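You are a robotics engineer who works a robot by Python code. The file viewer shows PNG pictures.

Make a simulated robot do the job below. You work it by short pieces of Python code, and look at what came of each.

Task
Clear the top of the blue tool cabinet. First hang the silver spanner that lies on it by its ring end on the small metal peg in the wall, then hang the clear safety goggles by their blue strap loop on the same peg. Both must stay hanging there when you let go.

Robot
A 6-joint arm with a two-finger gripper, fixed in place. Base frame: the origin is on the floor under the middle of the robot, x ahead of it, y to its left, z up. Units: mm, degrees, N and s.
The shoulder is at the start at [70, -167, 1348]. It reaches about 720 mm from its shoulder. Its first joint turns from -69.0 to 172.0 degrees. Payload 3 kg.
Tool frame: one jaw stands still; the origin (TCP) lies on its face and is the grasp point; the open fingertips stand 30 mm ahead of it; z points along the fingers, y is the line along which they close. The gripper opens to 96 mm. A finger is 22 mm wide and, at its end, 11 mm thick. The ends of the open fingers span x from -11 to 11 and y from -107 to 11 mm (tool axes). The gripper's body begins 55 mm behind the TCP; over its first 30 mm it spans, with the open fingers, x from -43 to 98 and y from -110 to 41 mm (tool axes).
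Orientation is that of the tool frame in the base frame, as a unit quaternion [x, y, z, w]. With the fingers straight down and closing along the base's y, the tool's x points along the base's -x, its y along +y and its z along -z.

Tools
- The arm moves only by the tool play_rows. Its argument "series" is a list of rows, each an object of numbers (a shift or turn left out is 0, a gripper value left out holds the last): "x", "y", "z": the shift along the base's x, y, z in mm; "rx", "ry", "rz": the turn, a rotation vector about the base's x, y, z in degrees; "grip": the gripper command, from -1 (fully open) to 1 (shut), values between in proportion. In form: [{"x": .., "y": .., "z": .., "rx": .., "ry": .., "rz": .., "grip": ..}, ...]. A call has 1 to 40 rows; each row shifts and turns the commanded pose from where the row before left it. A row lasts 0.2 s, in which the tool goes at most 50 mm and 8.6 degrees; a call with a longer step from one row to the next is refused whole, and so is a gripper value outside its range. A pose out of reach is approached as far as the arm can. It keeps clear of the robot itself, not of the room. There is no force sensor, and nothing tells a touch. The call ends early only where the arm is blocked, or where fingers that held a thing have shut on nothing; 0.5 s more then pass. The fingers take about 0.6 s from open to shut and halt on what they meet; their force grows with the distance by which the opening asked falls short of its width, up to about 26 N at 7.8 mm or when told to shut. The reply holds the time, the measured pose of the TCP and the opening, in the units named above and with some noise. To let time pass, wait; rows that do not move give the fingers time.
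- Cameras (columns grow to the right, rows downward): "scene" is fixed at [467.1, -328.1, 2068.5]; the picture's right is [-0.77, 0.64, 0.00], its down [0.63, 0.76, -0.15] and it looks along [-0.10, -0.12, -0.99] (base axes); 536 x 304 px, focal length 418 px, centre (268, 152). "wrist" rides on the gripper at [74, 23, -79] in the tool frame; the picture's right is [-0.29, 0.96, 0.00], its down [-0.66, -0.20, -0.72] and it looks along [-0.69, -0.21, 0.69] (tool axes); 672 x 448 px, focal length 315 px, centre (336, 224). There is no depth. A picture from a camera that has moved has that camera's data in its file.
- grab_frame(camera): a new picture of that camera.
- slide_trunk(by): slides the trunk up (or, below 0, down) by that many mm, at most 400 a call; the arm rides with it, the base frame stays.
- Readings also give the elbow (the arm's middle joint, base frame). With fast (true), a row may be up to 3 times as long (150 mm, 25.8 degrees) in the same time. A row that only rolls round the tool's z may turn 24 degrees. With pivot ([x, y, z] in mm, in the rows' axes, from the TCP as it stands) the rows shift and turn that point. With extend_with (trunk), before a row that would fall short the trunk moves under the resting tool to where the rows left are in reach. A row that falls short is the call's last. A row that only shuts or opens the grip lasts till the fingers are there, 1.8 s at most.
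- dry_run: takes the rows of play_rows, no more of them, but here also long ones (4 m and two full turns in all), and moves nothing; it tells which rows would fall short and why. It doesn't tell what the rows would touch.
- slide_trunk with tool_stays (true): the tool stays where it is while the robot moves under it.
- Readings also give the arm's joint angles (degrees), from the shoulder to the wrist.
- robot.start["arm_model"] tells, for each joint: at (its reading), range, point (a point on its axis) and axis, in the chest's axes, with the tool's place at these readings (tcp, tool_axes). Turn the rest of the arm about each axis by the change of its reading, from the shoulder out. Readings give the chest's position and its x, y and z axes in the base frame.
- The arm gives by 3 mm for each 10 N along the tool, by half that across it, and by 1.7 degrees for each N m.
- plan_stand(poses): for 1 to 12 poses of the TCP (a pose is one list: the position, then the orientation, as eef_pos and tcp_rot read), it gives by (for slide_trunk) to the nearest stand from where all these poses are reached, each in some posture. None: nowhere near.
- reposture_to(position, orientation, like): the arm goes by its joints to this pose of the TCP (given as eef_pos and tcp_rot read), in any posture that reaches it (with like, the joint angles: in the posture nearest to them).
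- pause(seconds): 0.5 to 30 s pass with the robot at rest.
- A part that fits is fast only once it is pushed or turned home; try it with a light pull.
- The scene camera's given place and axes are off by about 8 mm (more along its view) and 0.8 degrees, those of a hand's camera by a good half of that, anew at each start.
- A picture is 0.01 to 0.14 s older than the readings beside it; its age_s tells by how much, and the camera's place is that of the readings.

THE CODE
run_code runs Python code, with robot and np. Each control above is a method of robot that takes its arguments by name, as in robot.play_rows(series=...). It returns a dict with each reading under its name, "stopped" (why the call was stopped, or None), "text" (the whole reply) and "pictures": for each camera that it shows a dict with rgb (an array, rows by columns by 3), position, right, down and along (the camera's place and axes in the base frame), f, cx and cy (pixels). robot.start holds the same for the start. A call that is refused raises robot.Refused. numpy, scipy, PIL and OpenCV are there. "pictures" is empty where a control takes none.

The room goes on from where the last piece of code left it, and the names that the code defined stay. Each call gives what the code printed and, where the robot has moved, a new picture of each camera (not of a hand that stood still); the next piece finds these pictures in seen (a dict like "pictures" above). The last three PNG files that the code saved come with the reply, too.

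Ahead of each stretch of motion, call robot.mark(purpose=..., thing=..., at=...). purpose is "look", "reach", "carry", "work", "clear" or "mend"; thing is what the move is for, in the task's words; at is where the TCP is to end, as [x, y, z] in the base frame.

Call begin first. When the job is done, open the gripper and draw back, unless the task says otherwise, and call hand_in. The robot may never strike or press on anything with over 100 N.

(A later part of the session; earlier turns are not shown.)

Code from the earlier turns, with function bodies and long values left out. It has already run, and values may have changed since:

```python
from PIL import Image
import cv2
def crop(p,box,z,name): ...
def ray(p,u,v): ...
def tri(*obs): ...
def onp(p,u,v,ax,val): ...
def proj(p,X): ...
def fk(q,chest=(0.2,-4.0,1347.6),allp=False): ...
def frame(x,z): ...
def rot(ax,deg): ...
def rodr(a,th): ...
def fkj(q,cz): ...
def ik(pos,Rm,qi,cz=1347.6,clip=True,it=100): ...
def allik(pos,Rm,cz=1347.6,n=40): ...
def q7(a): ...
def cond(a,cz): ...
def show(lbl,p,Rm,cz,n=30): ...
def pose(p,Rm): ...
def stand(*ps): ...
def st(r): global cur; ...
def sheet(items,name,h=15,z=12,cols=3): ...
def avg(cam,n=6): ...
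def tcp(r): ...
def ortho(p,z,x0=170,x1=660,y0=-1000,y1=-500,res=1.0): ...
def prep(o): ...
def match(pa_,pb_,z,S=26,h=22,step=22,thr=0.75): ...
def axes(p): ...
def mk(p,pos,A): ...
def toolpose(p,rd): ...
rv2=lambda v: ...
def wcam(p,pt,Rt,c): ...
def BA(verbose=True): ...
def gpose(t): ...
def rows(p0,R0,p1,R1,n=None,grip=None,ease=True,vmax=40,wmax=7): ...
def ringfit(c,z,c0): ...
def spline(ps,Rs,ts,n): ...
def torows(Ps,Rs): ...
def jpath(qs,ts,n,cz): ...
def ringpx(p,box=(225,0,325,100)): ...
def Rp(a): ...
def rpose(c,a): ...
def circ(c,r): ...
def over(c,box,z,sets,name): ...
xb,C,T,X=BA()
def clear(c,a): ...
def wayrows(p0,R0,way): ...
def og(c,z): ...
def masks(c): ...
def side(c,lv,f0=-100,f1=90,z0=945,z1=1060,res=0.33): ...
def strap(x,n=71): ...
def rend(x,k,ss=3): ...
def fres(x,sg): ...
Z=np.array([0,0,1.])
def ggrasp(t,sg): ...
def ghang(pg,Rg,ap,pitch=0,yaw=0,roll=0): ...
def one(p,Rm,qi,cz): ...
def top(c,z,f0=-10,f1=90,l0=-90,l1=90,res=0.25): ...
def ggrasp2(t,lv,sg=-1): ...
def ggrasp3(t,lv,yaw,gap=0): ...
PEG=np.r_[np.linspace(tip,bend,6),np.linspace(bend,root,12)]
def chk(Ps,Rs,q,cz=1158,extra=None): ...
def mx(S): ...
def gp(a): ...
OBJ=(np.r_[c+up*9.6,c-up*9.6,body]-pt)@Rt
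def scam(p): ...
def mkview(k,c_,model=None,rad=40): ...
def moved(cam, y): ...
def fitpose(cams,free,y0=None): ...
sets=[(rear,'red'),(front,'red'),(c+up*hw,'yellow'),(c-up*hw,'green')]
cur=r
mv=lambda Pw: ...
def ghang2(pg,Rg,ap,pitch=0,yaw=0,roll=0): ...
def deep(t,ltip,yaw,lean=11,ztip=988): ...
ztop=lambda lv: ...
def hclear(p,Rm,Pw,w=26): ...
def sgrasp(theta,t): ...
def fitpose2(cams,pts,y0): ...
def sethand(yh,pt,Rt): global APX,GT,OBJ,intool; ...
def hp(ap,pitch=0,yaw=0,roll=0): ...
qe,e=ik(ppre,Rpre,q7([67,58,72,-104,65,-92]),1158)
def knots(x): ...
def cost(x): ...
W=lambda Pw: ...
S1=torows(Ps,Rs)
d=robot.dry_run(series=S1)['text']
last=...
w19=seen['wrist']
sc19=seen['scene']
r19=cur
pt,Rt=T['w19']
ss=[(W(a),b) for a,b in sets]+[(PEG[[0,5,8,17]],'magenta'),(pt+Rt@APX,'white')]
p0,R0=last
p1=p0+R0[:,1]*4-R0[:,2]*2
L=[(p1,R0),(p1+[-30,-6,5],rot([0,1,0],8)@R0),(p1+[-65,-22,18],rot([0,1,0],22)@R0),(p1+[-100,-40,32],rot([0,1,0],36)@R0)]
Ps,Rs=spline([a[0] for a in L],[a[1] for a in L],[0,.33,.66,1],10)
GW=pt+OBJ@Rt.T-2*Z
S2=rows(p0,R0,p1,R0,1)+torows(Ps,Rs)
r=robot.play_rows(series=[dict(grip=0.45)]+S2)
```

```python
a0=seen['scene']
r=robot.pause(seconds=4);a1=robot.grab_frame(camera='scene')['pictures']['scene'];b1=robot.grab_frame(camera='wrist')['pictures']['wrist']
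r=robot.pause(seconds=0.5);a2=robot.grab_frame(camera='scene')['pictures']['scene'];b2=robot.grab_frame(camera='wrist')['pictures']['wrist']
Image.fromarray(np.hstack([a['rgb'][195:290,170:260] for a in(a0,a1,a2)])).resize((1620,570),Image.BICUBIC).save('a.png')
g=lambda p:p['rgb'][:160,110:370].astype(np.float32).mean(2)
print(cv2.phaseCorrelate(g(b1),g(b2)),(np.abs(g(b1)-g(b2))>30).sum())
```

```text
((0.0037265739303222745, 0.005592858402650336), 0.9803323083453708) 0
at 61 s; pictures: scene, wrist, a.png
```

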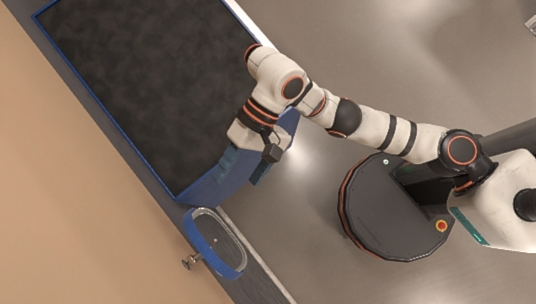

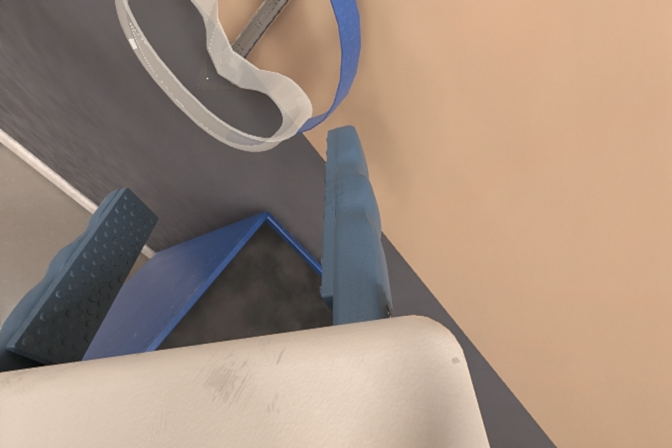

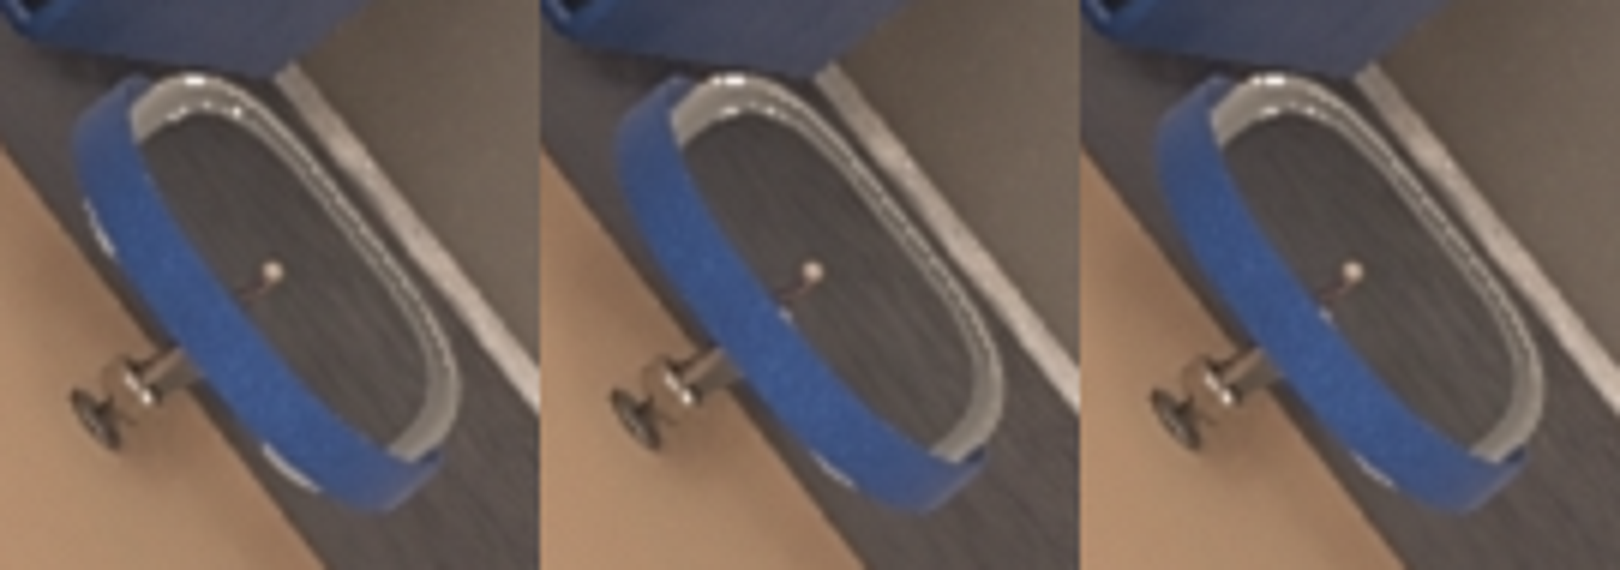

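Request:
hand_in()

```text
Handed in.
```

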